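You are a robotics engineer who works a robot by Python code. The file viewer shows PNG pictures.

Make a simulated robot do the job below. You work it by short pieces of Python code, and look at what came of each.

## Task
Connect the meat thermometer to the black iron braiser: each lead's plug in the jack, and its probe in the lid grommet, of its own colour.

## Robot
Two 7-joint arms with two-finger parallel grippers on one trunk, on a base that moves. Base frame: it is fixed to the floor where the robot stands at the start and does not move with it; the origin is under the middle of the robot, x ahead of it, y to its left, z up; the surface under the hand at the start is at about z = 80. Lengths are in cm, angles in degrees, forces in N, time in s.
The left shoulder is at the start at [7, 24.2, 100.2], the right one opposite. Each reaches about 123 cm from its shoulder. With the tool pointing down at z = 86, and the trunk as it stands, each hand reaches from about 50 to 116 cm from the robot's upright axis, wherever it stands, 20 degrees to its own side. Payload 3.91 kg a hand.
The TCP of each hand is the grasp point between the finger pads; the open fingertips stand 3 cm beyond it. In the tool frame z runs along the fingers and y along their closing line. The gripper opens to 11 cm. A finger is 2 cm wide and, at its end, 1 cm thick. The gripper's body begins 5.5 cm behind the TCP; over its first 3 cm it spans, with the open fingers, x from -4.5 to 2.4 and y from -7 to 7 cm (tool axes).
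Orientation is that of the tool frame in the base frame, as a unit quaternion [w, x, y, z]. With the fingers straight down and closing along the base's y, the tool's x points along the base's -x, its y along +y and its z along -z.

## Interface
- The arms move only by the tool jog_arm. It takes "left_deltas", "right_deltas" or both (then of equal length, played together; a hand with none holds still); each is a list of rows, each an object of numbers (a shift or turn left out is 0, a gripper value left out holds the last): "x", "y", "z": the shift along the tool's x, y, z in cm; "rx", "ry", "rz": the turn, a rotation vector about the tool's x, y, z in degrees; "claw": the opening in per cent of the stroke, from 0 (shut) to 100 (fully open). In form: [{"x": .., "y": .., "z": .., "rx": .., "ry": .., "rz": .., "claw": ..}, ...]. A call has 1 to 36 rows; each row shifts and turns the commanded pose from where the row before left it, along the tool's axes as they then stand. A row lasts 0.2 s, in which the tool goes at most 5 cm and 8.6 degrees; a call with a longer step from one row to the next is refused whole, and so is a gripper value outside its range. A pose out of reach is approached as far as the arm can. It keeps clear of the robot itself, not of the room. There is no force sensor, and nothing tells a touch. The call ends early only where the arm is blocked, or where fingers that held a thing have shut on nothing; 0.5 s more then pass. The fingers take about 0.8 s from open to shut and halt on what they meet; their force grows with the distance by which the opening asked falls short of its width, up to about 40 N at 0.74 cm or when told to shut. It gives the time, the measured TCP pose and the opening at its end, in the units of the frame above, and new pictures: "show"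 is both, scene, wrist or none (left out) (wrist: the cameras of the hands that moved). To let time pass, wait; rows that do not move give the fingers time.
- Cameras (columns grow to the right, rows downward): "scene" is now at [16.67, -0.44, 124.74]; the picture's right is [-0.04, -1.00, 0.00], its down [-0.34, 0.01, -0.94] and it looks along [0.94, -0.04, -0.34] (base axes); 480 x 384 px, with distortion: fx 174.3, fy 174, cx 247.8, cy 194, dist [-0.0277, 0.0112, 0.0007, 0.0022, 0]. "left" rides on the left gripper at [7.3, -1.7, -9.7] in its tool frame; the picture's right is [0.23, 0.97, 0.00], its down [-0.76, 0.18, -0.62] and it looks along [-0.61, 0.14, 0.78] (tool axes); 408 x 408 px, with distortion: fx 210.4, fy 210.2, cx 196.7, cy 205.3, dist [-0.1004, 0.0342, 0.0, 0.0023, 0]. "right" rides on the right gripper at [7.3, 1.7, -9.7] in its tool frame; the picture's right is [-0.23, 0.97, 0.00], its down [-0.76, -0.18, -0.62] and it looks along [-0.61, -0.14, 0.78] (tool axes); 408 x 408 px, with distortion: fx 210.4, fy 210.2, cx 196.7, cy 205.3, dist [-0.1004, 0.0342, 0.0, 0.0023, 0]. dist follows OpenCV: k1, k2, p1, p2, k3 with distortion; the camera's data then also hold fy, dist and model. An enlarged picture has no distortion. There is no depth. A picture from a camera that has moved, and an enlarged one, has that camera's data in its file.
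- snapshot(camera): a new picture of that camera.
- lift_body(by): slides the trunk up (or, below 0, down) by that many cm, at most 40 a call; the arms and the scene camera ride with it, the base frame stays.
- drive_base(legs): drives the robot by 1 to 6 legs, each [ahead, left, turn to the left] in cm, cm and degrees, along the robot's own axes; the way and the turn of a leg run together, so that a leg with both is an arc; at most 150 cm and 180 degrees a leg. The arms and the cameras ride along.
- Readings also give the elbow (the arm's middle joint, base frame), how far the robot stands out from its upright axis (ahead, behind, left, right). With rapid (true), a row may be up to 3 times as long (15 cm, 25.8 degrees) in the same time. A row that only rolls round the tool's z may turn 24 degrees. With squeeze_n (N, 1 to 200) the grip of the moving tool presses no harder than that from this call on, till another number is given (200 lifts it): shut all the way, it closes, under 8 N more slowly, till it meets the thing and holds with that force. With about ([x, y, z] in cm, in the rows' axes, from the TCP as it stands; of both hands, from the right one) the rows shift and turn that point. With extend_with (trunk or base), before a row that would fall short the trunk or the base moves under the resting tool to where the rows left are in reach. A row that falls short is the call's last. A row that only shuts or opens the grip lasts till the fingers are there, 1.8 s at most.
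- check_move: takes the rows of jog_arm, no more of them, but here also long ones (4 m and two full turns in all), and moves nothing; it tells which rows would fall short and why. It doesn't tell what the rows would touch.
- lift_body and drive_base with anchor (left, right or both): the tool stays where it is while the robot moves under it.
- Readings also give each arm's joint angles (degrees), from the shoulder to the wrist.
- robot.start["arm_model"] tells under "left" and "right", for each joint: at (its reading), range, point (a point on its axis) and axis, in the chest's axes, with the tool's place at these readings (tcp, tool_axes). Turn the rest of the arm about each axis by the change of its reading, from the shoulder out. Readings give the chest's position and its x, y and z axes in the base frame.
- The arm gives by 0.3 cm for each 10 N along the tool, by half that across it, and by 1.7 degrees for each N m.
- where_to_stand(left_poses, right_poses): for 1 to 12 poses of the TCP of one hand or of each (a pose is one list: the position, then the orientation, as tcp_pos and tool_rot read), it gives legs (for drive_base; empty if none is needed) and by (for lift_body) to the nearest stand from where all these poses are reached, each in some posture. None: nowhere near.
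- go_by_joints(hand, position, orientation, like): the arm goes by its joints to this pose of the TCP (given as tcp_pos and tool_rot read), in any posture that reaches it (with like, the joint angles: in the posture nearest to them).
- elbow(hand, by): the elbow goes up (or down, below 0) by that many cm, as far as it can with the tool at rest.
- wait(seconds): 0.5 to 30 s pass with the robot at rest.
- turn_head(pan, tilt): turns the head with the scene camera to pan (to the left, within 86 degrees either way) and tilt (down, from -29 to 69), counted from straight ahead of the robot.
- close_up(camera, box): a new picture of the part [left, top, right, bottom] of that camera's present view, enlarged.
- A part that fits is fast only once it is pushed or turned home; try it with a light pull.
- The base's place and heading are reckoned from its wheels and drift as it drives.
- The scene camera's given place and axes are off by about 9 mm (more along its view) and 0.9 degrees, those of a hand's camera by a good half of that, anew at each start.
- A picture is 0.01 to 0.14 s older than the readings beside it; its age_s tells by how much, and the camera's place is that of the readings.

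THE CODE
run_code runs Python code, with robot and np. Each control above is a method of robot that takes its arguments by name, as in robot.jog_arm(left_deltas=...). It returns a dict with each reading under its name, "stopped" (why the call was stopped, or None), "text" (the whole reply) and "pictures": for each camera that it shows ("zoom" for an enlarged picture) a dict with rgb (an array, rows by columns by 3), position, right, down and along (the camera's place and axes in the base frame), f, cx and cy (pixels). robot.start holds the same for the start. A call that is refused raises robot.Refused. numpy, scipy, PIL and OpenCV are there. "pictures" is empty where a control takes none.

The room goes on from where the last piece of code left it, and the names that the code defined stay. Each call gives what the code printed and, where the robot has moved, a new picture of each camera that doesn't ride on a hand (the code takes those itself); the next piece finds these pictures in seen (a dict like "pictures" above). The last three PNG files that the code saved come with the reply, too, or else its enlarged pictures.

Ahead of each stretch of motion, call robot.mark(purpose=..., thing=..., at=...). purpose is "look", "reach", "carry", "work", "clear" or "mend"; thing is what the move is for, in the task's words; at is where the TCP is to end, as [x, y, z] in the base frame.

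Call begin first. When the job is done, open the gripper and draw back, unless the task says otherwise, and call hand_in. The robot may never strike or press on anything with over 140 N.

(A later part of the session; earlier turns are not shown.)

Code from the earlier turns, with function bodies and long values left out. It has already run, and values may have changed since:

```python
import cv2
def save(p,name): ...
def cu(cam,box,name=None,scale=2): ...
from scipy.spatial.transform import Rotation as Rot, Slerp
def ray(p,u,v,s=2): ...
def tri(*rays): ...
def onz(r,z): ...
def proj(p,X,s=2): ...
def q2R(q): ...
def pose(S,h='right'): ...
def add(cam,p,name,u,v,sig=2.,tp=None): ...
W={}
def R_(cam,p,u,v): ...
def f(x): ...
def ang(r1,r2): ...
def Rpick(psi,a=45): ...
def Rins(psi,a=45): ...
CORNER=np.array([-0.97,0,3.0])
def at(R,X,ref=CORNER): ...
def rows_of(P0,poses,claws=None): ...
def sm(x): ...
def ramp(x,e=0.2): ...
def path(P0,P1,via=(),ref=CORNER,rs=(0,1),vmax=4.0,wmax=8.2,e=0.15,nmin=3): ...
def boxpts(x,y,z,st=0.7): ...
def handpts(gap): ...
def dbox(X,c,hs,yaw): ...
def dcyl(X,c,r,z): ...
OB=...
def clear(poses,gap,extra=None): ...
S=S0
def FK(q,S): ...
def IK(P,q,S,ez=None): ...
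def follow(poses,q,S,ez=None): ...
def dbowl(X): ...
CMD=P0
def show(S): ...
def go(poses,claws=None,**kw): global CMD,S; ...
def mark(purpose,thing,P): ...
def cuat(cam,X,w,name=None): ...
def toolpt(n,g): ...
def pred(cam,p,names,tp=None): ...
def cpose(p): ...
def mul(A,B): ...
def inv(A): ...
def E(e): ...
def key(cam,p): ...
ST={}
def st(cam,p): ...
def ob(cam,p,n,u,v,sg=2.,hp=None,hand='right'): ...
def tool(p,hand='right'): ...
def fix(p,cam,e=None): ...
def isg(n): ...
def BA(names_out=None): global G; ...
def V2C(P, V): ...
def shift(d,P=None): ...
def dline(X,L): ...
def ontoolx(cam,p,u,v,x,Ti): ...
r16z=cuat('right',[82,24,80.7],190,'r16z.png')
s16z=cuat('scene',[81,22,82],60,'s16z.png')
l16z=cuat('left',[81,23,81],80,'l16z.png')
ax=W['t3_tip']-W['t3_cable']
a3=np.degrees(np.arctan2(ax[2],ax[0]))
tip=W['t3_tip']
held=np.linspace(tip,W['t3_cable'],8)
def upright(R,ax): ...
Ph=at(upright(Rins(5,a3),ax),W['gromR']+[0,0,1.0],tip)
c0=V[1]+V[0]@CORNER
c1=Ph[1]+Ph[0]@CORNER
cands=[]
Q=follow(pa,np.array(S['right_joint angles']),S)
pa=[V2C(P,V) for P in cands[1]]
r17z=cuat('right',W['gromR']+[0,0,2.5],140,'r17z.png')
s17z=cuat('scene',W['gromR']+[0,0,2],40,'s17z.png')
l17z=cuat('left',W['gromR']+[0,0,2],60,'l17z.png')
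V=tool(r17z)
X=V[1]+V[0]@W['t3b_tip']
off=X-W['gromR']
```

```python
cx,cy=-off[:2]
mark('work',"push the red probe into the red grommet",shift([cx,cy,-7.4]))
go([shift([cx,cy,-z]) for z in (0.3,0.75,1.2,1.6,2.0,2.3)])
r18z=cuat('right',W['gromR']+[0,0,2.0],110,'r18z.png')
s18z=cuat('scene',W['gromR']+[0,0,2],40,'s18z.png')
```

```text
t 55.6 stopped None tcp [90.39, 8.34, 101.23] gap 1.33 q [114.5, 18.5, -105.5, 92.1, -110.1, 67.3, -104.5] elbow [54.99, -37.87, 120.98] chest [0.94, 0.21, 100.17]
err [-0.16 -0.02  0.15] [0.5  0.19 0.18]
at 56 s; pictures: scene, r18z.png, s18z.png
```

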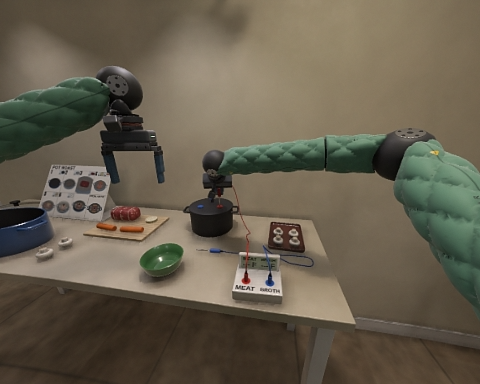

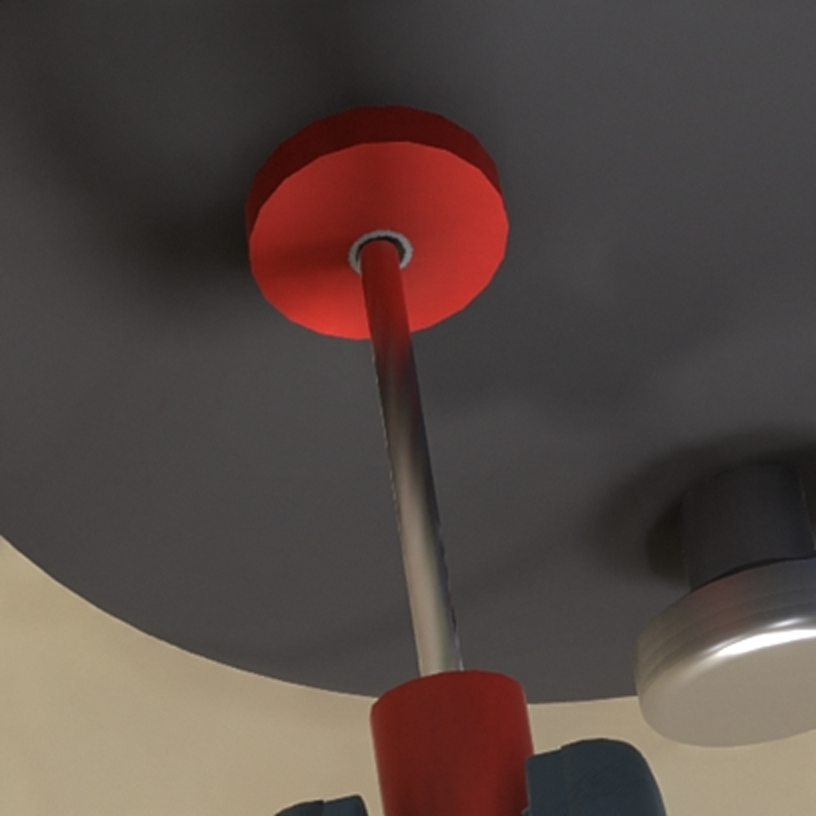

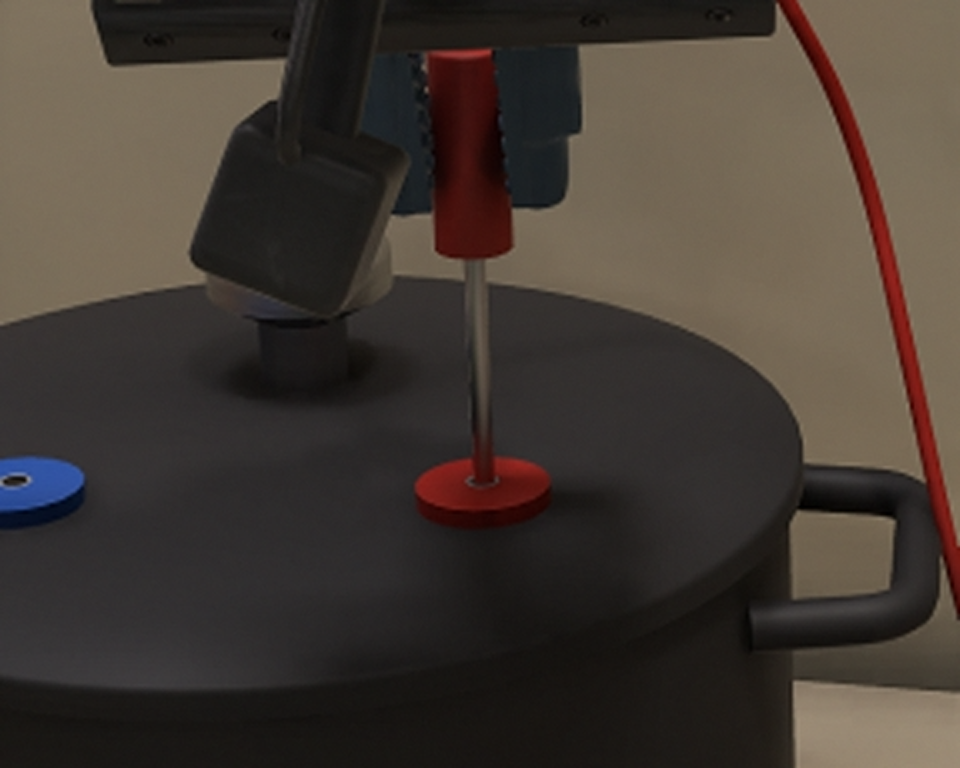

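```python
go([shift([0,0,-z]) for z in (0.4,1.1,1.9,2.7,3.45,4.1,4.55,4.9,5.1)])
r19z=cuat('right',W['gromR']+[0,0,1.5],90,'r19z.png')
s19z=cuat('scene',W['gromR']+[0,0,2],40,'s19z.png')
s19w=cuat('scene',[70,0,88],130,'s19w.png')
```

```text
t 57.7 stopped None tcp [90.33, 8.27, 96.65] gap 1.33 q [112.0, 18.4, -107.1, 93.4, -114.0, 66.0, -101.5] elbow [56.14, -37.79, 118.83] chest [0.8, 0.29, 100.1]
err [-0.22 -0.09  0.67] [ 0.2  -0.23  0.06]
at 58 s; pictures: scene, r19z.png, s19z.png, s19w.png
```

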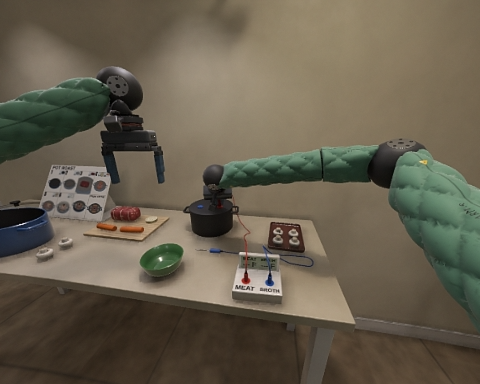

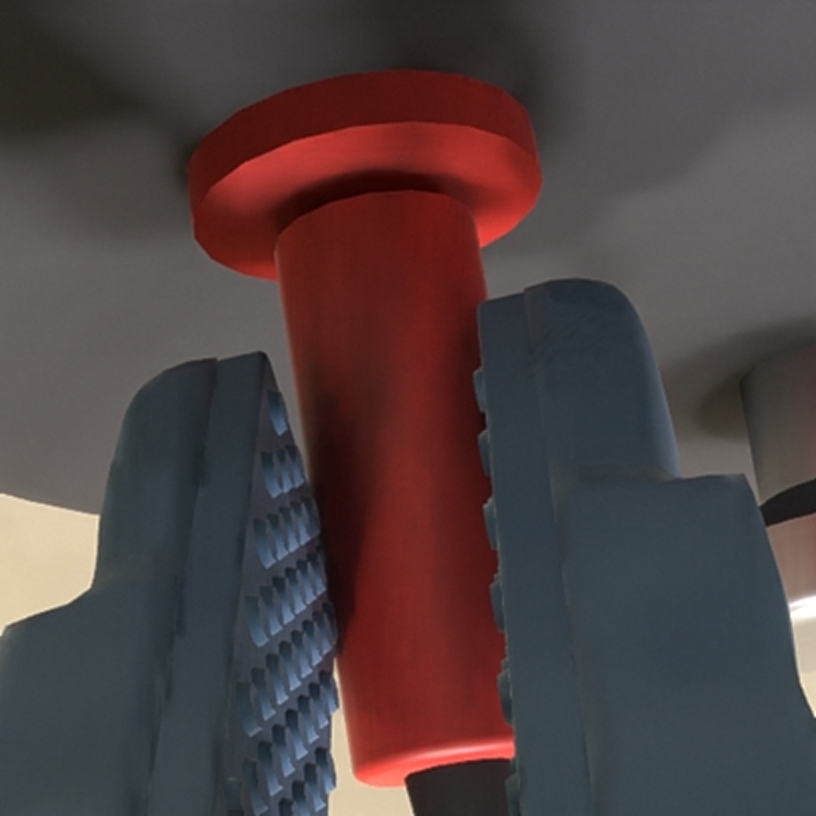

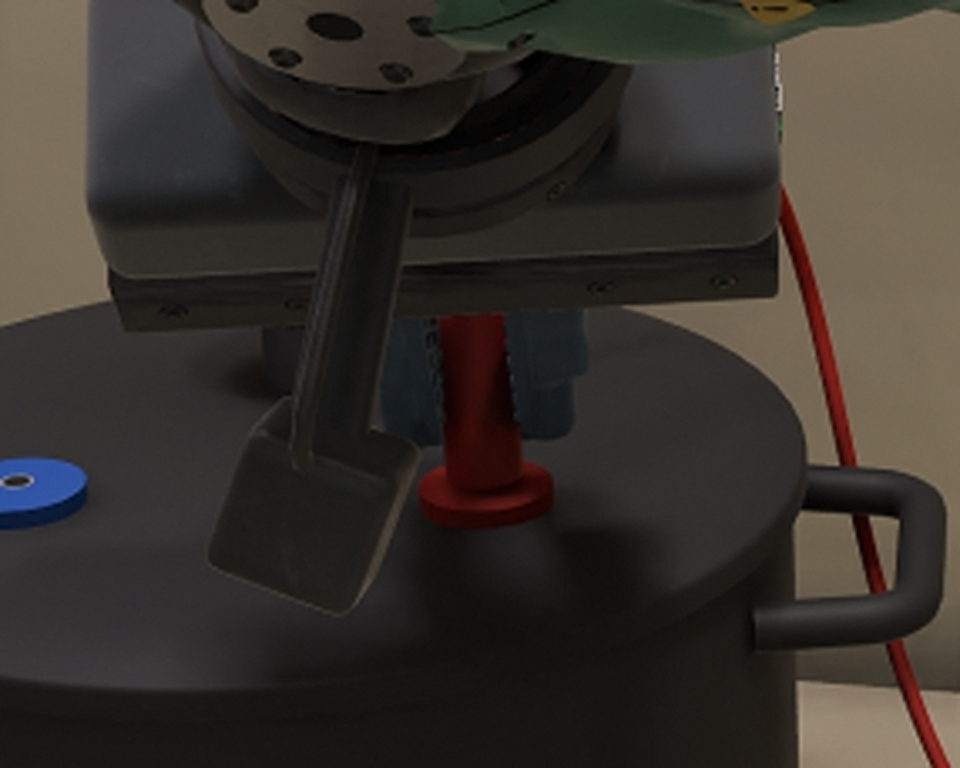

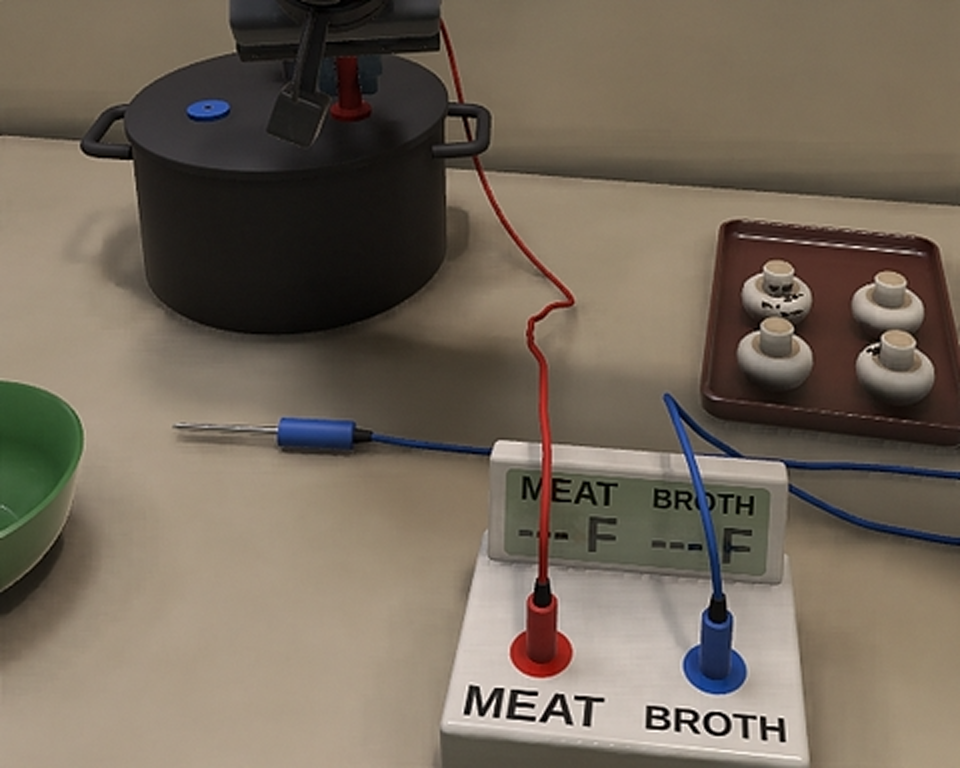

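```python
mark('work',"light pull on the red probe",shift([0,0,0.8]))
go([shift([0,0,0.25]),shift([0,0,0.45])])
go([CMD,shift([0,0,0.1]),shift([0,0,0.26]),shift([0,0,0.38])],squeeze_n=1.2)
r20z=cuat('right',W['gromR']+[0,0,1.5],90,'r20z.png')
r20=robot.snapshot(camera='right')['pictures']['right'];save(cv2.resize(r20['rgb'],None,fx=2,fy=2,interpolation=cv2.INTER_CUBIC),'r20.png')
l20=cu('left',[0,0,240,240],'l20.png')
```

```text
t 58.6 stopped None tcp [90.37, 8.28, 96.65] gap 1.33 q [112.0, 18.4, -107.0, 93.3, -113.7, 66.1, -101.7] elbow [56.14, -37.79, 118.83] chest [0.9, 0.3, 100.18]
err [-0.18 -0.08  0.22] [0.08 0.13 0.01]
t 59.8 stopped None tcp [90.55, 8.35, 96.83] gap 1.45 q [112.2, 18.4, -106.9, 93.2, -113.4, 66.3, -102.0] elbow [55.93, -37.79, 118.79] chest [0.91, 0.21, 100.11]
err [-0.   -0.01  0.02] [0.1  0.18 0.26]
at 60 s; pictures: scene, r20z.png, r20.png, l20.png
```

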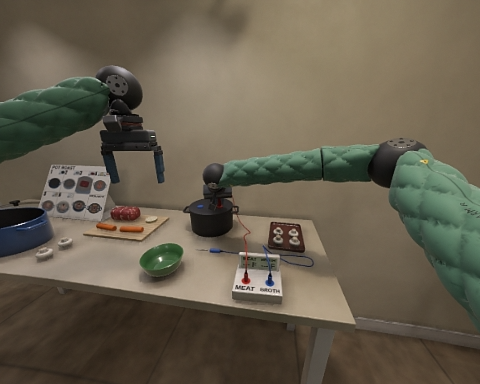

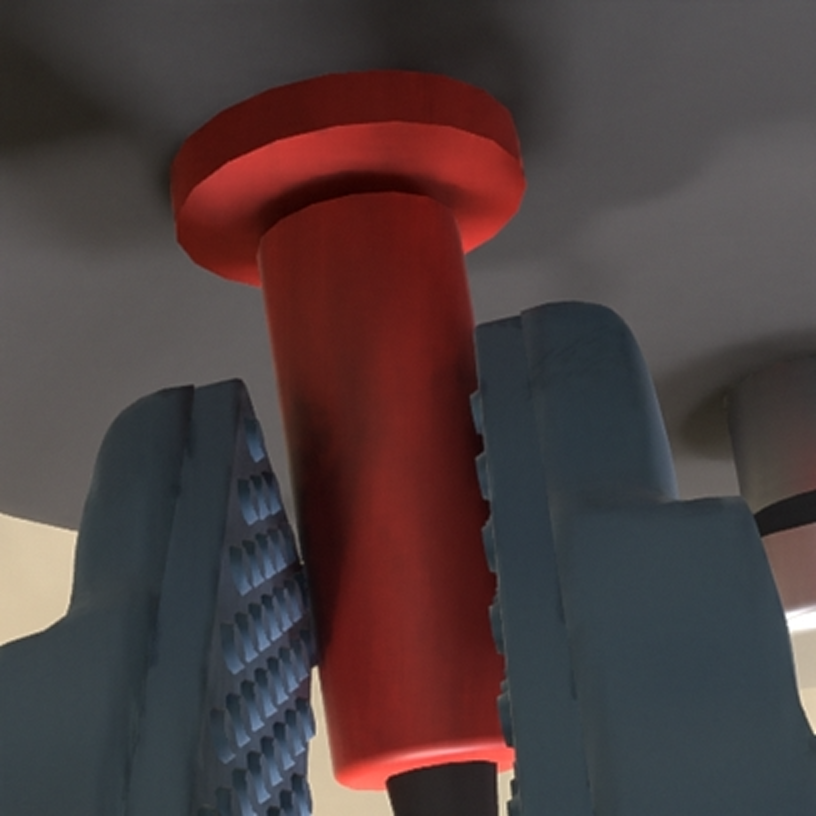

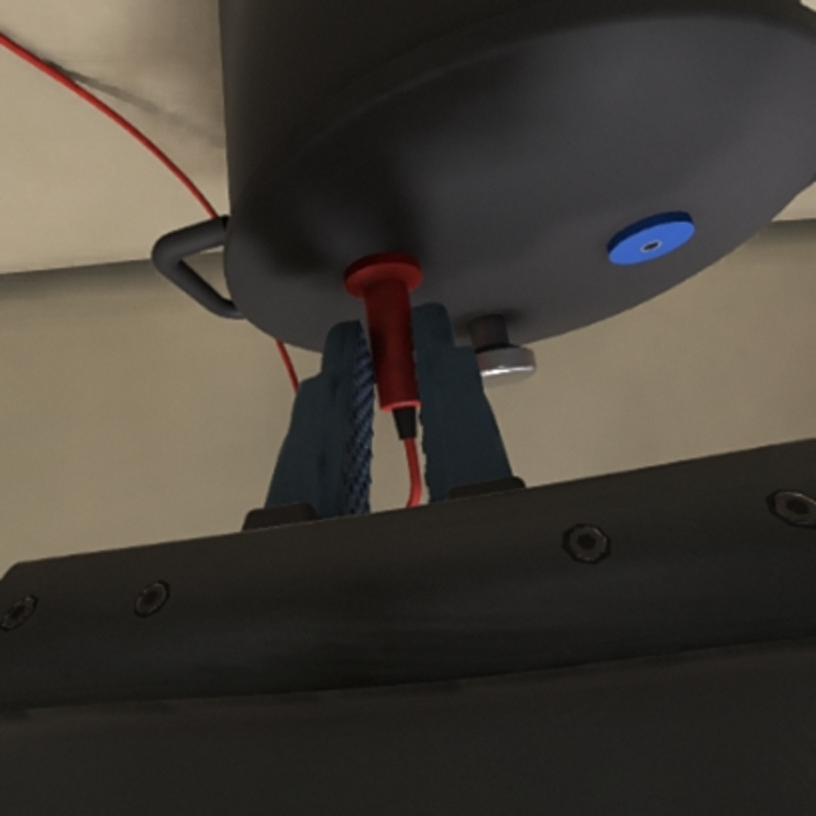

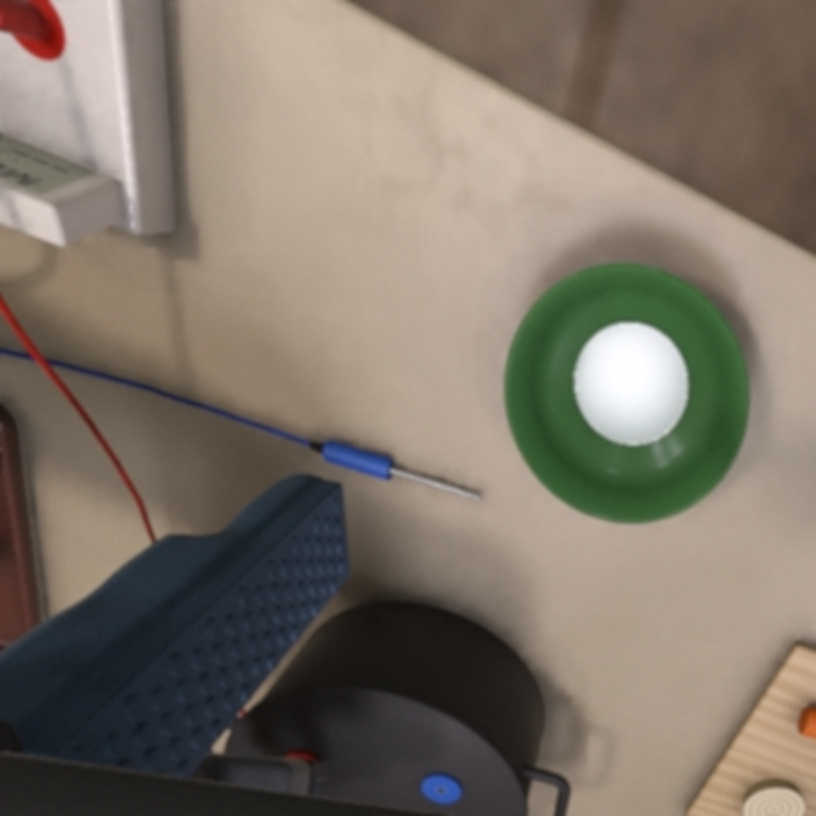

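```python
sp=np.array([(543,580),(547,480),(545,420),(542,390),(543,365),(531,340),(532,322),(550,308),(572,302),(540,265),(500,215)],float)
sp=np.vstack([np.linspace(a,b,20) for a,b in zip(sp,sp[1:])])
srs=[R_('scene',s19w,*a) for a in sp]
for a in [(2,300),(45,368),(90,422),(130,485),(153,540)]:
    r=R_('left',l20,*a);res=[tri(r,s_) for s_ in srs]
    e=np.array([np.linalg.norm(np.cross(x[0]-r[0],r[1])) for x in res]);i=e.argmin();print(a,res[i][0],e[i].round(2))
s20z=cuat('scene',[76,11,81],50,'s20z.png');l20z=cuat('left',[76,11,81],70,'l20z.png')
pred('scene',s20z,['blueprobe_tip','blueprobe_cable']);pred('left',l20z,['blueprobe_tip','blueprobe_cable'])
```

```text
(2, 300) [68.1  -2.78 89.57] 0.0
(45, 368) [71.18 -2.7  88.54] 0.0
(90, 422) [74.27 -2.64 86.82] 0.0
(130, 485) [78.37 -2.57 85.33] 0.01
(153, 540) [83.08 -3.5  83.43] 0.01
scene blueprobe_tip [197.23 381.56]
scene blueprobe_cable [716.72 408.07]
left blueprobe_tip [741.02 511.01]
left blueprobe_cable [160.49 330.8 ]
at 60 s; pictures: s20z.png, l20z.png
```

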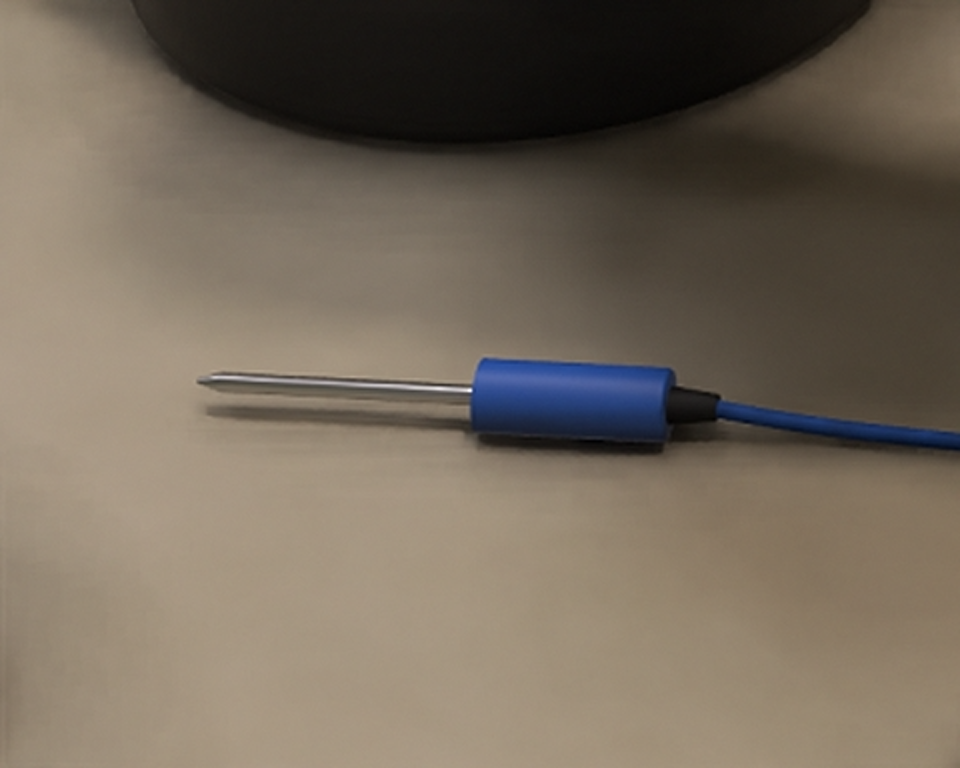

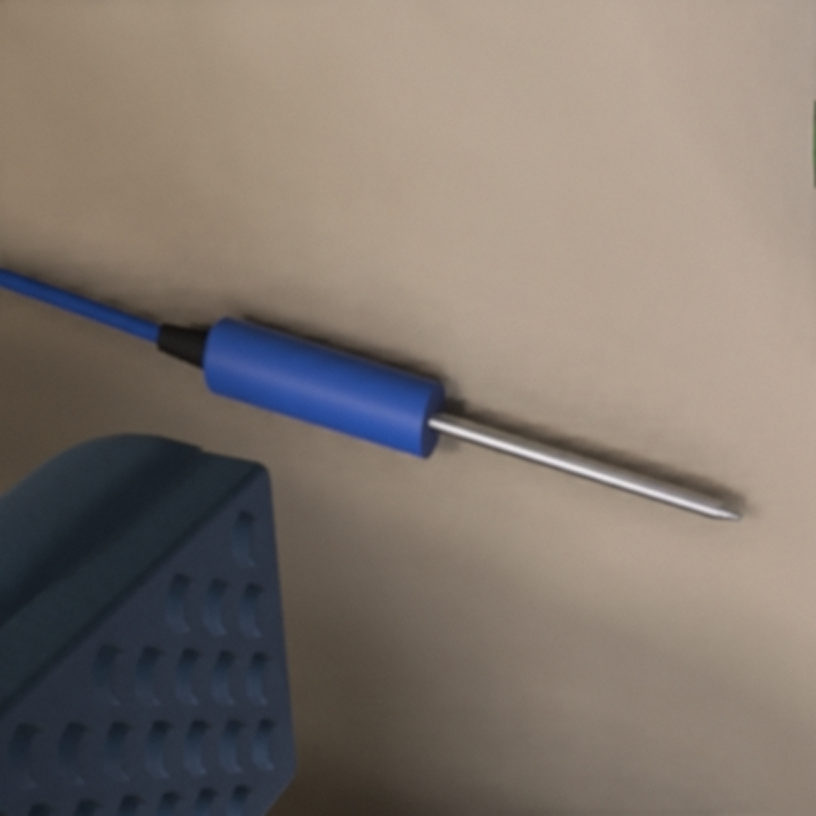

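```python
OB['redlead']=lambda X:dline(X,[[58,-2.4,83.5],[58,-2.4,88],[60,-2.5,90.5],[64,-2.6,91],[68.1,-2.8,89.6],[71.2,-2.7,88.5],[74.3,-2.6,86.8],[78.4,-2.6,85.3],[83,-3.5,83.4],[89,-4,81],[94,-1,85],[96.5,1,91],[96,3.5,98],[94,7,101.5],[92.8,8.5,99],[92.8,8.5,92.6]])
d=W['blueprobe_tip']-W['blueprobe_cable'];d[2]=0;d/=np.linalg.norm(d);psi=np.degrees(np.arctan2(d[1],d[0]));print(psi,W['blueprobe_front'],W['blueprobe_tip'],W['blueprobe_cable'])
g=W['blueprobe_tip']-8.25*d;g[2]=80.04
for a in (34,37,40,45):
    c=clear([at(Rpick(psi,a),g+[0,0,h]) for h in (0,2,4)],2.8);print(a,c['pot'],c['disp'],c['redlead'],c['bluelead'])
A4=36
Pg=at(Rpick(psi,A4),g);gp=g+[0,0,2.3];Ppre=at(Rpick(psi,A4),gp)
V=tool(r20z);c0=V[1]+V[0]@CORNER
Pc=at(V[0],c0+[-3.2,-0.2,3.0])
pcv=path(V,Pc,vmax=1.8,e=0.3)
pv=path(Pc,Ppre,via=[c0+[-9,0.5,4],[76.5,9.5,96],gp+[0,0.3,5]],rs=(0.1,0.85))
print(len(pv),clear(pcv,3.5));cl=clear(pv,3.3);print(cl,clear(pv[4:],3.3)['redlead'])
pc=[V2C(P,V) for P in pcv];pa=[V2C(P,V) for P in pv];PgC=V2C(Pg,V)
print(robot.check_move(right_deltas=rows_of(CMD,pc+pa+[PgC]))['text'])
```

```text
83.72101712326275 [76.   11.12 80.74] [76.66 17.07 80.67] [75.46  6.11 80.66]
34 (6.11, 'body', 0) (3.36, 'body', 0) (1.66, 'body', 0) (8.75, 'wrist', 0)
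37 (6.35, 'body', 1) (3.25, 'body', 0) (0.98, 'body', 0) (8.1, 'wrist', 0)
40 (6.59, 'body', 1) (3.18, 'body', 0) (0.28, 'body', 0) (7.49, 'wrist', 0)
45 (7.0, 'body', 0) (3.16, 'body', 1) (0.17, 'body', 0) (6.62, 'wrist', 0)
21 {'table': (14.31, 'finger', 0), 'bowl': (14.77, 'cam', 0), 'therm': (18.63, 'cam', 0), 'disp': (15.5, 'cam', 2), 'pot': (2.0, 'finger', 0), 'tray': (21.86, 'body', 0), 'lefthand': (7.45, 'wrist', 3), 'bluelead': (20.1, 'cam', 3), 'redlead': (1.63, 'finger', 0)}
{'table': (2.43, 'finger', 20), 'bowl': (9.09, 'finger', 18), 'therm': (5.81, 'body', 20), 'disp': (3.62, 'body', 20), 'pot': (4.65, 'finger', 0), 'tray': (12.22, 'body', 20), 'lefthand': (1.74, 'cam', 9), 'bluelead': (9.24, 'wrist', 20), 'redlead': (2.51, 'body', 20)} (2.51, 'body', 16)
every row is in reach
at 60 s; pictures: scene
```

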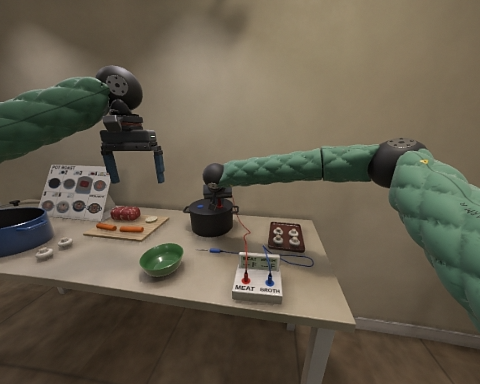

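```python
pv=path(Pc,Ppre,via=[c0+[-9,-2.5,3.5],[77,6,95],gp+[0,0.2,5]],rs=(0.1,0.85))
cl=clear(pv,3.3);print(len(pv),cl)
pa=[V2C(P,V) for P in pv]
txt=robot.check_move(right_deltas=rows_of(CMD,pc+pa+[PgC]))['text'];print(txt)
if 'every row' in txt and cl['lefthand'][0]>3 and cl['redlead'][0]>1.5 and cl['pot'][0]>2:
    mark('clear',"red lead's probe",pc[-1])
    go([CMD]+pc,[32]+[None]*len(pc))
    if not S['stopped'] and S['right_finger_gap']>3:
        mark('reach',"blue lead's probe",PgC)
        go(pa,[None]*10+[26]+[None]*(len(pa)-11),squeeze_n=200)
    r21z=cuat('right',[76,11,80.7],190,'r21z.png')
    s21z=cuat('scene',[72,3,88],140,'s21z.png')
    l21z=cuat('left',[76,11,81],80,'l21z.png')
```

```text
21 {'table': (2.43, 'finger', 20), 'bowl': (9.26, 'finger', 18), 'therm': (5.81, 'body', 20), 'disp': (3.62, 'body', 20), 'pot': (4.6, 'finger', 0), 'tray': (12.22, 'body', 20), 'lefthand': (4.41, 'cam', 10), 'bluelead': (9.24, 'wrist', 20), 'redlead': (2.51, 'body', 20)}
every row is in reach
t 61.7 stopped None tcp [87.16, 8.22, 99.88] gap 3.55 q [114.6, 19.6, -105.6, 97.1, -111.8, 68.9, -100.9] elbow [54.94, -39.33, 120.95] chest [0.98, 0.17, 100.04]
err [-0.18  0.05  0.09] [-0.07  0.17  0.07]
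t 66.2 stopped None tcp [75.37, 7.95, 85.62] gap 2.85 q [93.9, 32.0, -93.3, 104.9, -80.1, 52.2, -13.6] elbow [54.66, -50.0, 103.13] chest [0.96, 0.19, 100.07]
err [-0.32 -0.17  0.25] [-0.03 -0.23  0.01]
at 66 s; pictures: scene, r21z.png, s21z.png, l21z.png
```

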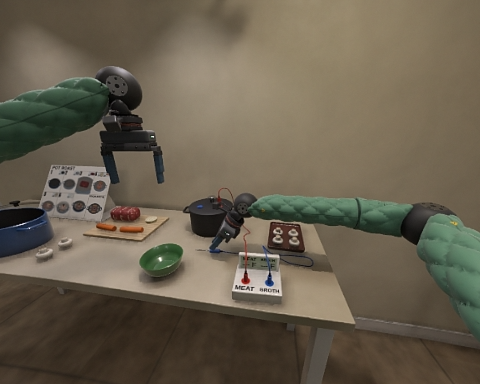

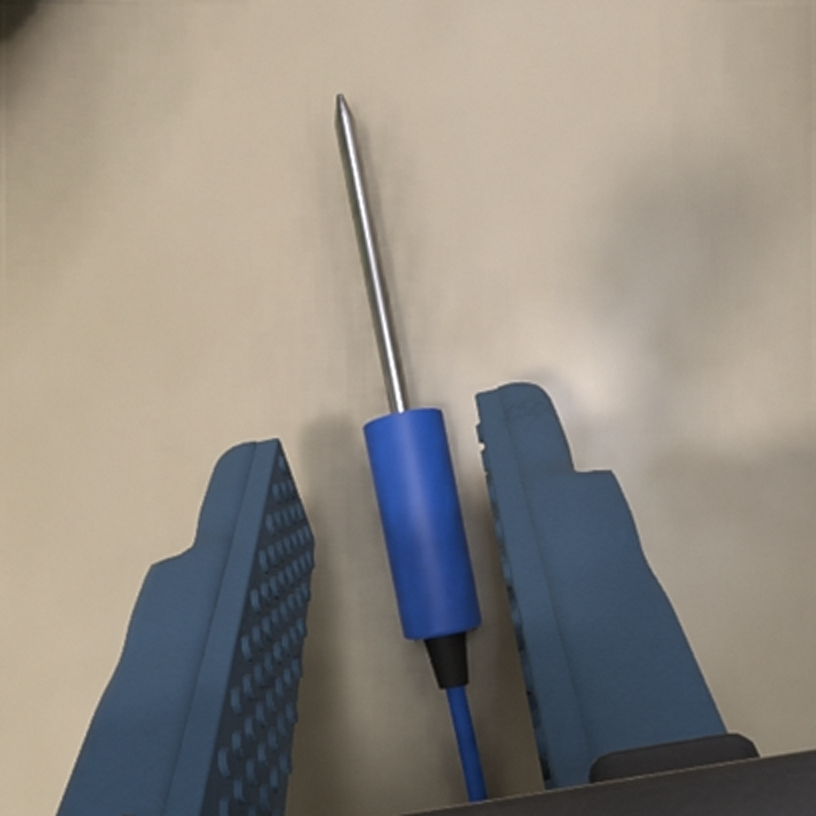

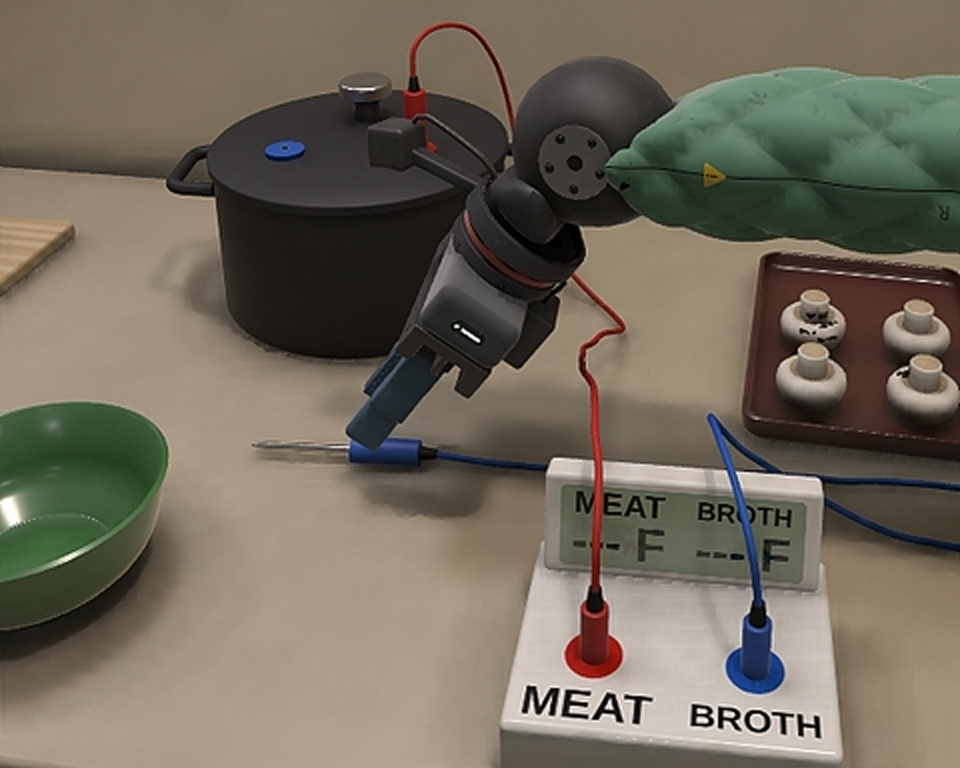

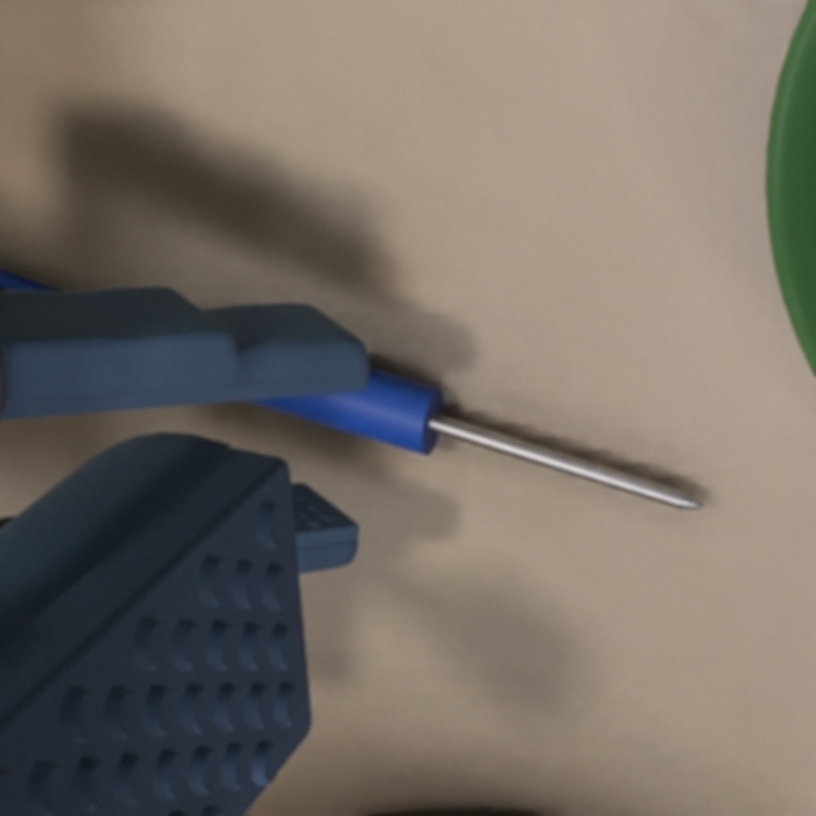

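```python
for n,u,v in [('blueprobe_tip',340,94),('blueprobe_cable',455,686)]: ob('right',r21z,n,u,v,2)
for n,u,v in [('f++@2.86',475,394),('f+-@2.86',277,438)]: ob('right',r21z,n,u,v,2,r21z)
for n,u,v in [('blueprobe_tip',703,505),('blueprobe_front',430,423)]: ob('left',l21z,n,u,v,2)
for n,u,v in [('f++@2.86',358,524),('f-+@2.86',305,484),('f+-@2.86',367,388)]: ob('left',l21z,n,u,v,2,r21z)
ob('scene',s21z,'blueprobe_tip',250,445,1.5);ob('scene',s21z,'blueprobe_cable',438,454,1.5);ob('scene',s21z,'f++@2.86',363,392,2,r21z)
BA(['blueprobe_tip','blueprobe_front','blueprobe_cable','gromB'])
V=tool(r21z);print('corner',V[1]+V[0]@CORNER,ST[st('right',r21z)][1])
d=W['blueprobe_tip']-W['blueprobe_cable'];d[2]=0;d/=np.linalg.norm(d);psi=np.degrees(np.arctan2(d[1],d[0]))
g2=W['blueprobe_tip']-8.25*d;g2[2]=80.06;print(g,g2,psi)
assert np.linalg.norm(g2-g)<0.3
Pg=V2C(at(Rpick(psi,A4),g2),V)
pa=path(CMD,Pg,vmax=0.9,e=0.3)
mark('reach',"blue lead's probe",Pg)
go(pa+[Pg],[None]*len(pa)+[0])
r22z=cuat('right',[76,11,80.7],190,'r22z.png')
s22z=cuat('scene',[76,9,82],60,'s22z.png')
l22z=cuat('left',[76,11,81],80,'l22z.png')
```

```text
scene [ 0.59 -0.69  1.14  0.52  0.49 -0.27]
left [ 0.77  0.42  0.98  0.23 -0.18  0.65]
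right [-0.14  0.17  1.43  0.34  0.39  0.25]
G [ 0.95  5.6   2.98  2.34 -6.44  2.52  4.59  0.02]
blueprobe_cable [75.45  6.11 80.66] [0.05 0.04 0.07]
blueprobe_front [75.99 11.11 80.75] [0.06 0.05 0.1 ]
blueprobe_tip [76.65 17.07 80.67] [0.04 0.04 0.06]
gromB [92.94 17.55 92.57] [0.14 0.06 0.1 ]
rms 0.46 [('left', 'm5', [2.1, 0.1]), ('left', 'm6', [2.0, 0.3]), ('scene', 'f++', [-1.9, 0.0])]
corner [75.6   9.11 82.53] [ 0.02  0.09  0.    0.01 -0.01 -0.02]
[75.76  8.86 80.04] [75.75  8.87 80.06] 83.73549477772956
t 67.9 stopped None tcp [75.62, 7.83, 83.17] gap 1.33 q [92.6, 32.0, -94.3, 104.4, -80.2, 51.3, -14.9] elbow [54.79, -49.39, 102.18] chest [0.96, 0.19, 100.1]
err [-0.23 -0.04  0.26] [ 0.07 -0.05  0.05]
at 68 s; pictures: scene, r22z.png, s22z.png, l22z.png
```

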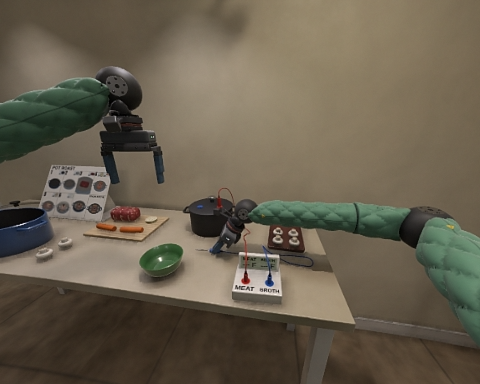

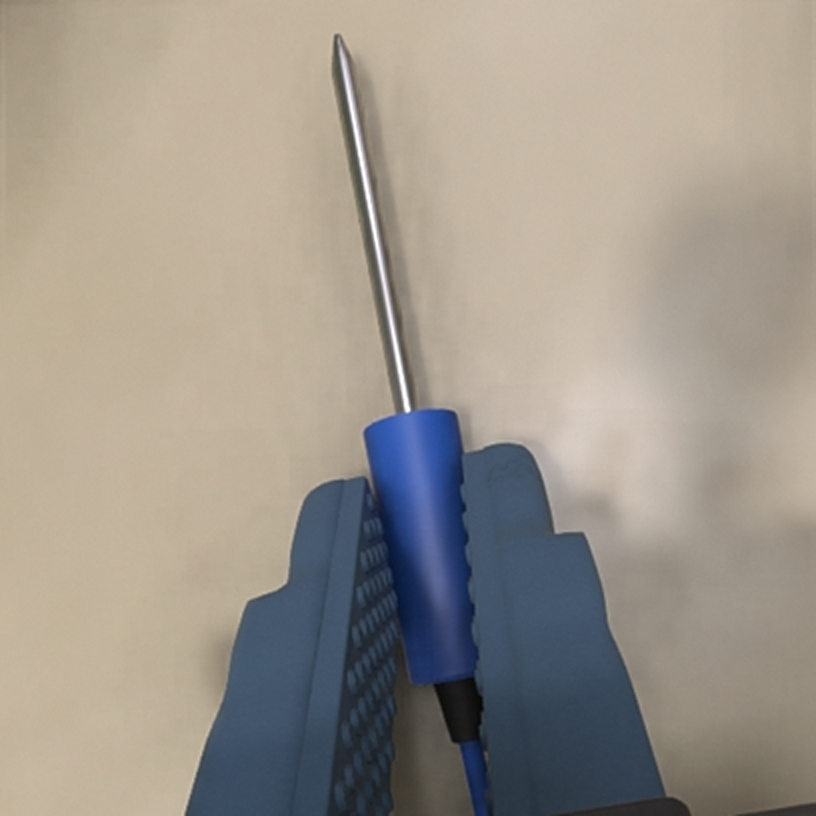

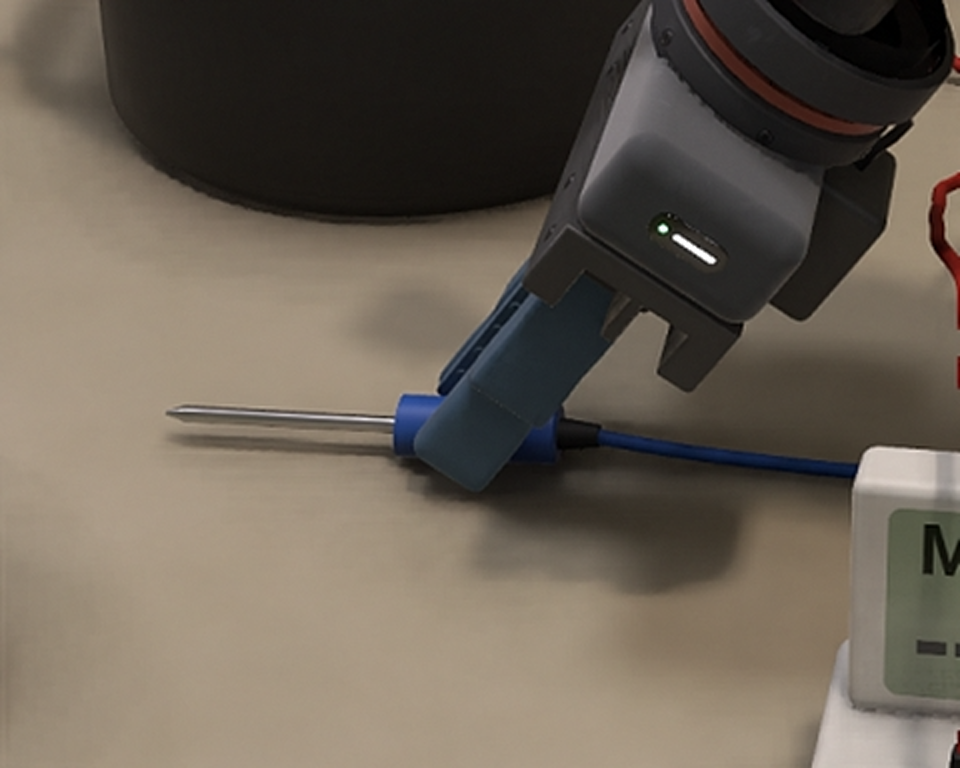

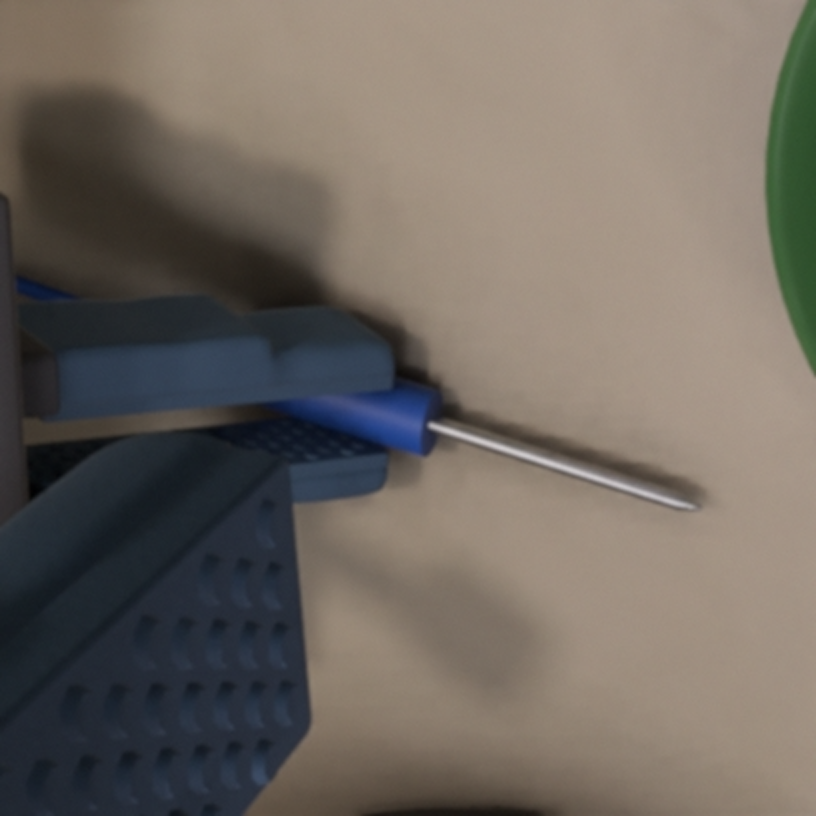

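```python
ob('right',r22z,'t4_tip',337,34,1.5,r22z);ob('left',l22z,'t4_tip',700,507,2,r22z);ob('scene',s22z,'t4_tip',165,413,2,r22z)
ob('right',r22z,'t4_cable',469,741,2.5,r22z);ob('scene',s22z,'t4_cable',599,436,2,r22z)
for n,u,v in [('f++@1.33',463,454),('f+-@1.33',364,477)]: ob('right',r22z,n,u,v,2.5,r22z)
for n,u,v in [('f++@1.33',389,453),('f+-@1.33',394,389)]: ob('left',l22z,n,u,v,2.5,r22z)
ob('scene',s22z,'f++@1.33',437,390,2.5,r22z)
BA(['t4_tip','t4_cable','gromB'])
ax=W['t4_tip']-W['t4_cable'];a4=np.degrees(np.arctan2(ax[2],ax[0]));print(np.linalg.norm(ax),a4,ax)
V=tool(r22z);tip=W['t4_tip'];held=np.linspace(tip,W['t4_cable'],8)
OB['lefthand']=lambda X:np.minimum(dbox(X,np.array([64,26.2,117]),np.array([1.3,7.2,5]),0),dbox(X,np.array([61,26.2,130]),np.array([8,7.2,10]),0))
Ph=at(upright(Rins(-2,a4),ax),W['gromB']+[0,0,0.9],tip)
c0=V[1]+V[0]@CORNER;c1=Ph[1]+Ph[0]@CORNER
cands=[]
for via in ([c0+[0,1.5,10],[80,13,102],c1+[-2,-0.5,3.5],c1+[0,0,2]],[c0+[0,2,10],[78,14,100],c1+[-3,-0.5,3.5],c1+[0,0,2]]):
  for rs in ((0.2,0.88),(0.36,0.9)):
    pv=path(V,Ph,via=via,rs=rs);cands.append(pv)
    cl=clear(pv,1.33,held);c2=clear(pv[4:-3],1.33,held)
    print(len(pv),cl['lefthand'],cl['bowl'],c2['pot'],c2['redlead'])
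    pa=[V2C(P,V) for P in pv]
    print(robot.check_move(right_deltas=rows_of(CMD,pa+[shift([0,0,-7.5],pa[-1])]))['text'])
print(clear([shift([0,0,-7],Ph)],3.5))
```

```text
scene [ 0.59 -0.69  1.15  0.53  0.5  -0.27]
left [ 0.77  0.42  0.98  0.24 -0.19  0.66]
right [-0.15  0.17  1.44  0.33  0.4   0.25]
G [ 0.95  5.6   2.98  2.35 -6.44  2.52  4.59  0.02]
gromB [92.94 17.54 92.57] [0.14 0.06 0.1 ]
t4_cable [-2.8  -0.02  0.86] [0.06 0.04 0.07]
t4_tip [6.16 0.04 7.29] [0.03 0.02 0.07]
rms 0.46 [('left', 'm5', [2.1, 0.1]), ('left', 'm6', [2.0, 0.3]), ('scene', 'f++', [-2.0, 0.0])]
11.021062329553956 35.657522819287344 [8.95 0.06 6.42]
24 (0.61, 'wrist', 18) (5.4, 'held', 2) (3.69, 'held', 16) (8.22, 'finger', 16)
every row is in reach
25 (1.22, 'wrist', 19) (5.4, 'held', 2) (3.48, 'held', 17) (8.02, 'body', 3)
every row is in reach
23 (-0.01, 'wrist', 17) (5.16, 'held', 2) (3.64, 'held', 15) (8.36, 'finger', 15)
every row is in reach
25 (0.67, 'wrist', 19) (5.19, 'held', 2) (3.42, 'held', 17) (8.23, 'finger', 17)
every row is in reach
{'table': (12.23, 'cam', 0), 'bowl': (7.8, 'cam', 0), 'therm': (23.34, 'cam', 0), 'disp': (21.65, 'cam', 0), 'pot': (0.95, 'finger', 0), 'tray': (28.31, 'body', 0), 'lefthand': (6.59, 'wrist', 0), 'bluelead': (26.6, 'wrist', 0), 'redlead': (6.02, 'finger', 0)}
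at 68 s; pictures: scene
```

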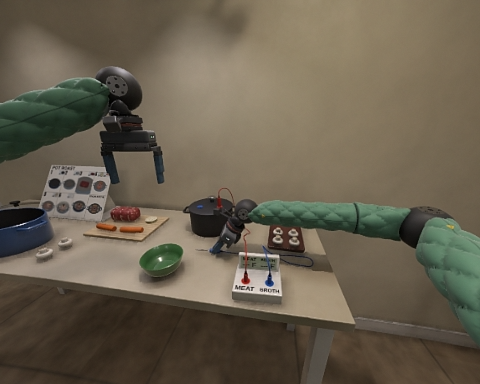

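```python
Ph=at(upright(Rins(12,a4),ax),W['gromB']+[0,0,0.9],tip);c1=Ph[1]+Ph[0]@CORNER
pv=path(V,Ph,via=[c0+[0,1.5,10],[81,11,101],c1+[-1.5,-1.5,2.6],c1+[0,0,1.6]],rs=(0.32,0.91))
cl=clear(pv,1.33,held);c2=clear(pv[4:-3],1.33,held)
print(len(pv),cl['lefthand'],cl['bowl'],c2['pot'],c2['redlead'],clear([shift([0,0,-7],Ph)],3.5))
pa=[V2C(P,V) for P in pv]
txt=robot.check_move(right_deltas=rows_of(CMD,pa+[shift([0,0,-7.5],pa[-1])]))['text'];print(txt)
if 'every row' in txt and cl['lefthand'][0]>2.5 and c2['pot'][0]>2 and c2['redlead'][0]>2:
    mark('carry',"blue lead's probe to the blue grommet",pa[-1])
    go(pa)
    r23z=cuat('right',W['gromB']+[0,0,2.5],140,'r23z.png')
    s23z=cuat('scene',W['gromB']+[0,0,2],40,'s23z.png')
    l23z=cuat('left',W['gromB']+[0,0,2],60,'l23z.png')
```

```text
26 (1.44, 'wrist', 20) (5.48, 'held', 2) (2.95, 'held', 18) (7.52, 'finger', 18) {'table': (12.23, 'cam', 0), 'bowl': (8.52, 'cam', 0), 'therm': (20.03, 'cam', 0), 'disp': (17.89, 'cam', 0), 'pot': (0.95, 'finger', 0), 'tray': (26.95, 'body', 0), 'lefthand': (6.4, 'wrist', 0), 'bluelead': (23.0, 'wrist', 0), 'redlead': (4.93, 'body', 0)}
every row is in reach
at 68 s; pictures: scene
```

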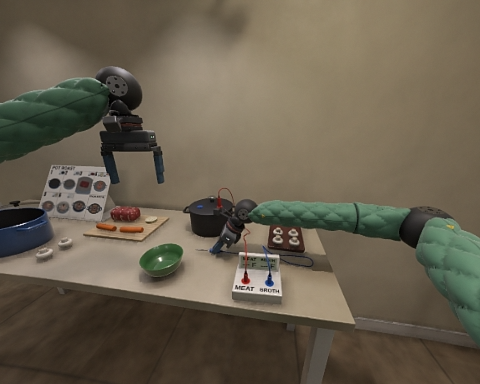

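```python
C=np.array([P[1]+P[0]@[0,0,-19] for P in pv])
print('wrist ball',(OB['lefthand'](C)-5).round(1))
Q=follow(pa,np.array(S['right_joint angles']),S)
print('forearm',np.array([OB['lefthand'](np.linspace(FK(q,S)[2][3],c,30)).min()-5 for q,c in zip(Q,C)]).round(1))
print(C[-8:])
sv=OB.copy()
for part,X in handpts(1.33).items():
    print(part,min(OB['lefthand'](X@P[0].T+P[1]).min() for P in pv).round(1))
```

```text
wrist ball [22.4 21.5 20.3 19.1 18.5 17.9 17.6 16.9 15.9 14.8 13.6 12.5 11.3 10.2  9.1  8.   7.   6.1  5.3  4.5  4.   3.8  4.   4.4  5.1  5.4]
forearm [22.4 21.5 20.3 19.1 18.5 17.9 17.6 16.9 15.9 14.8 13.6 12.5 11.3 10.2  9.1  8.   7.   6.1  5.3  4.5  4.   3.8  4.   4.4  5.1  5.4]
[[ 77.96  13.99 120.86]
 [ 77.24  14.25 119.89]
 [ 76.56  14.3  118.79]
 [ 75.93  14.17 117.59]
 [ 75.49  13.93 116.41]
 [ 75.31  13.74 115.42]
 [ 75.51  13.88 114.29]
 [ 75.54  13.91 113.8 ]]
finger 17.9
body 8.7
cam 7.1
wrist 1.4
at 68 s; pictures: none, as the robot has not moved
```

```python
mark('carry',"blue lead's probe to the blue grommet",pa[-1])
go(pa)
r23z=cuat('right',W['gromB']+[0,0,2.5],140,'r23z.png')
s23z=cuat('scene',W['gromB']+[0,0,2],40,'s23z.png')
s23w=cuat('scene',[72,3,90],140,'s23w.png')
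```

```text
t 74.0 stopped None tcp [90.74, 17.2, 102.74] gap 1.34 q [115.6, 12.1, -107.4, 90.1, -119.9, 59.7, -99.3] elbow [55.65, -32.41, 122.3] chest [1.1, 0.23, 100.16]
err [-0.11  0.06  0.21] [-0.04  0.01 -0.07]
at 74 s; pictures: scene, r23z.png, s23z.png, s23w.png
```

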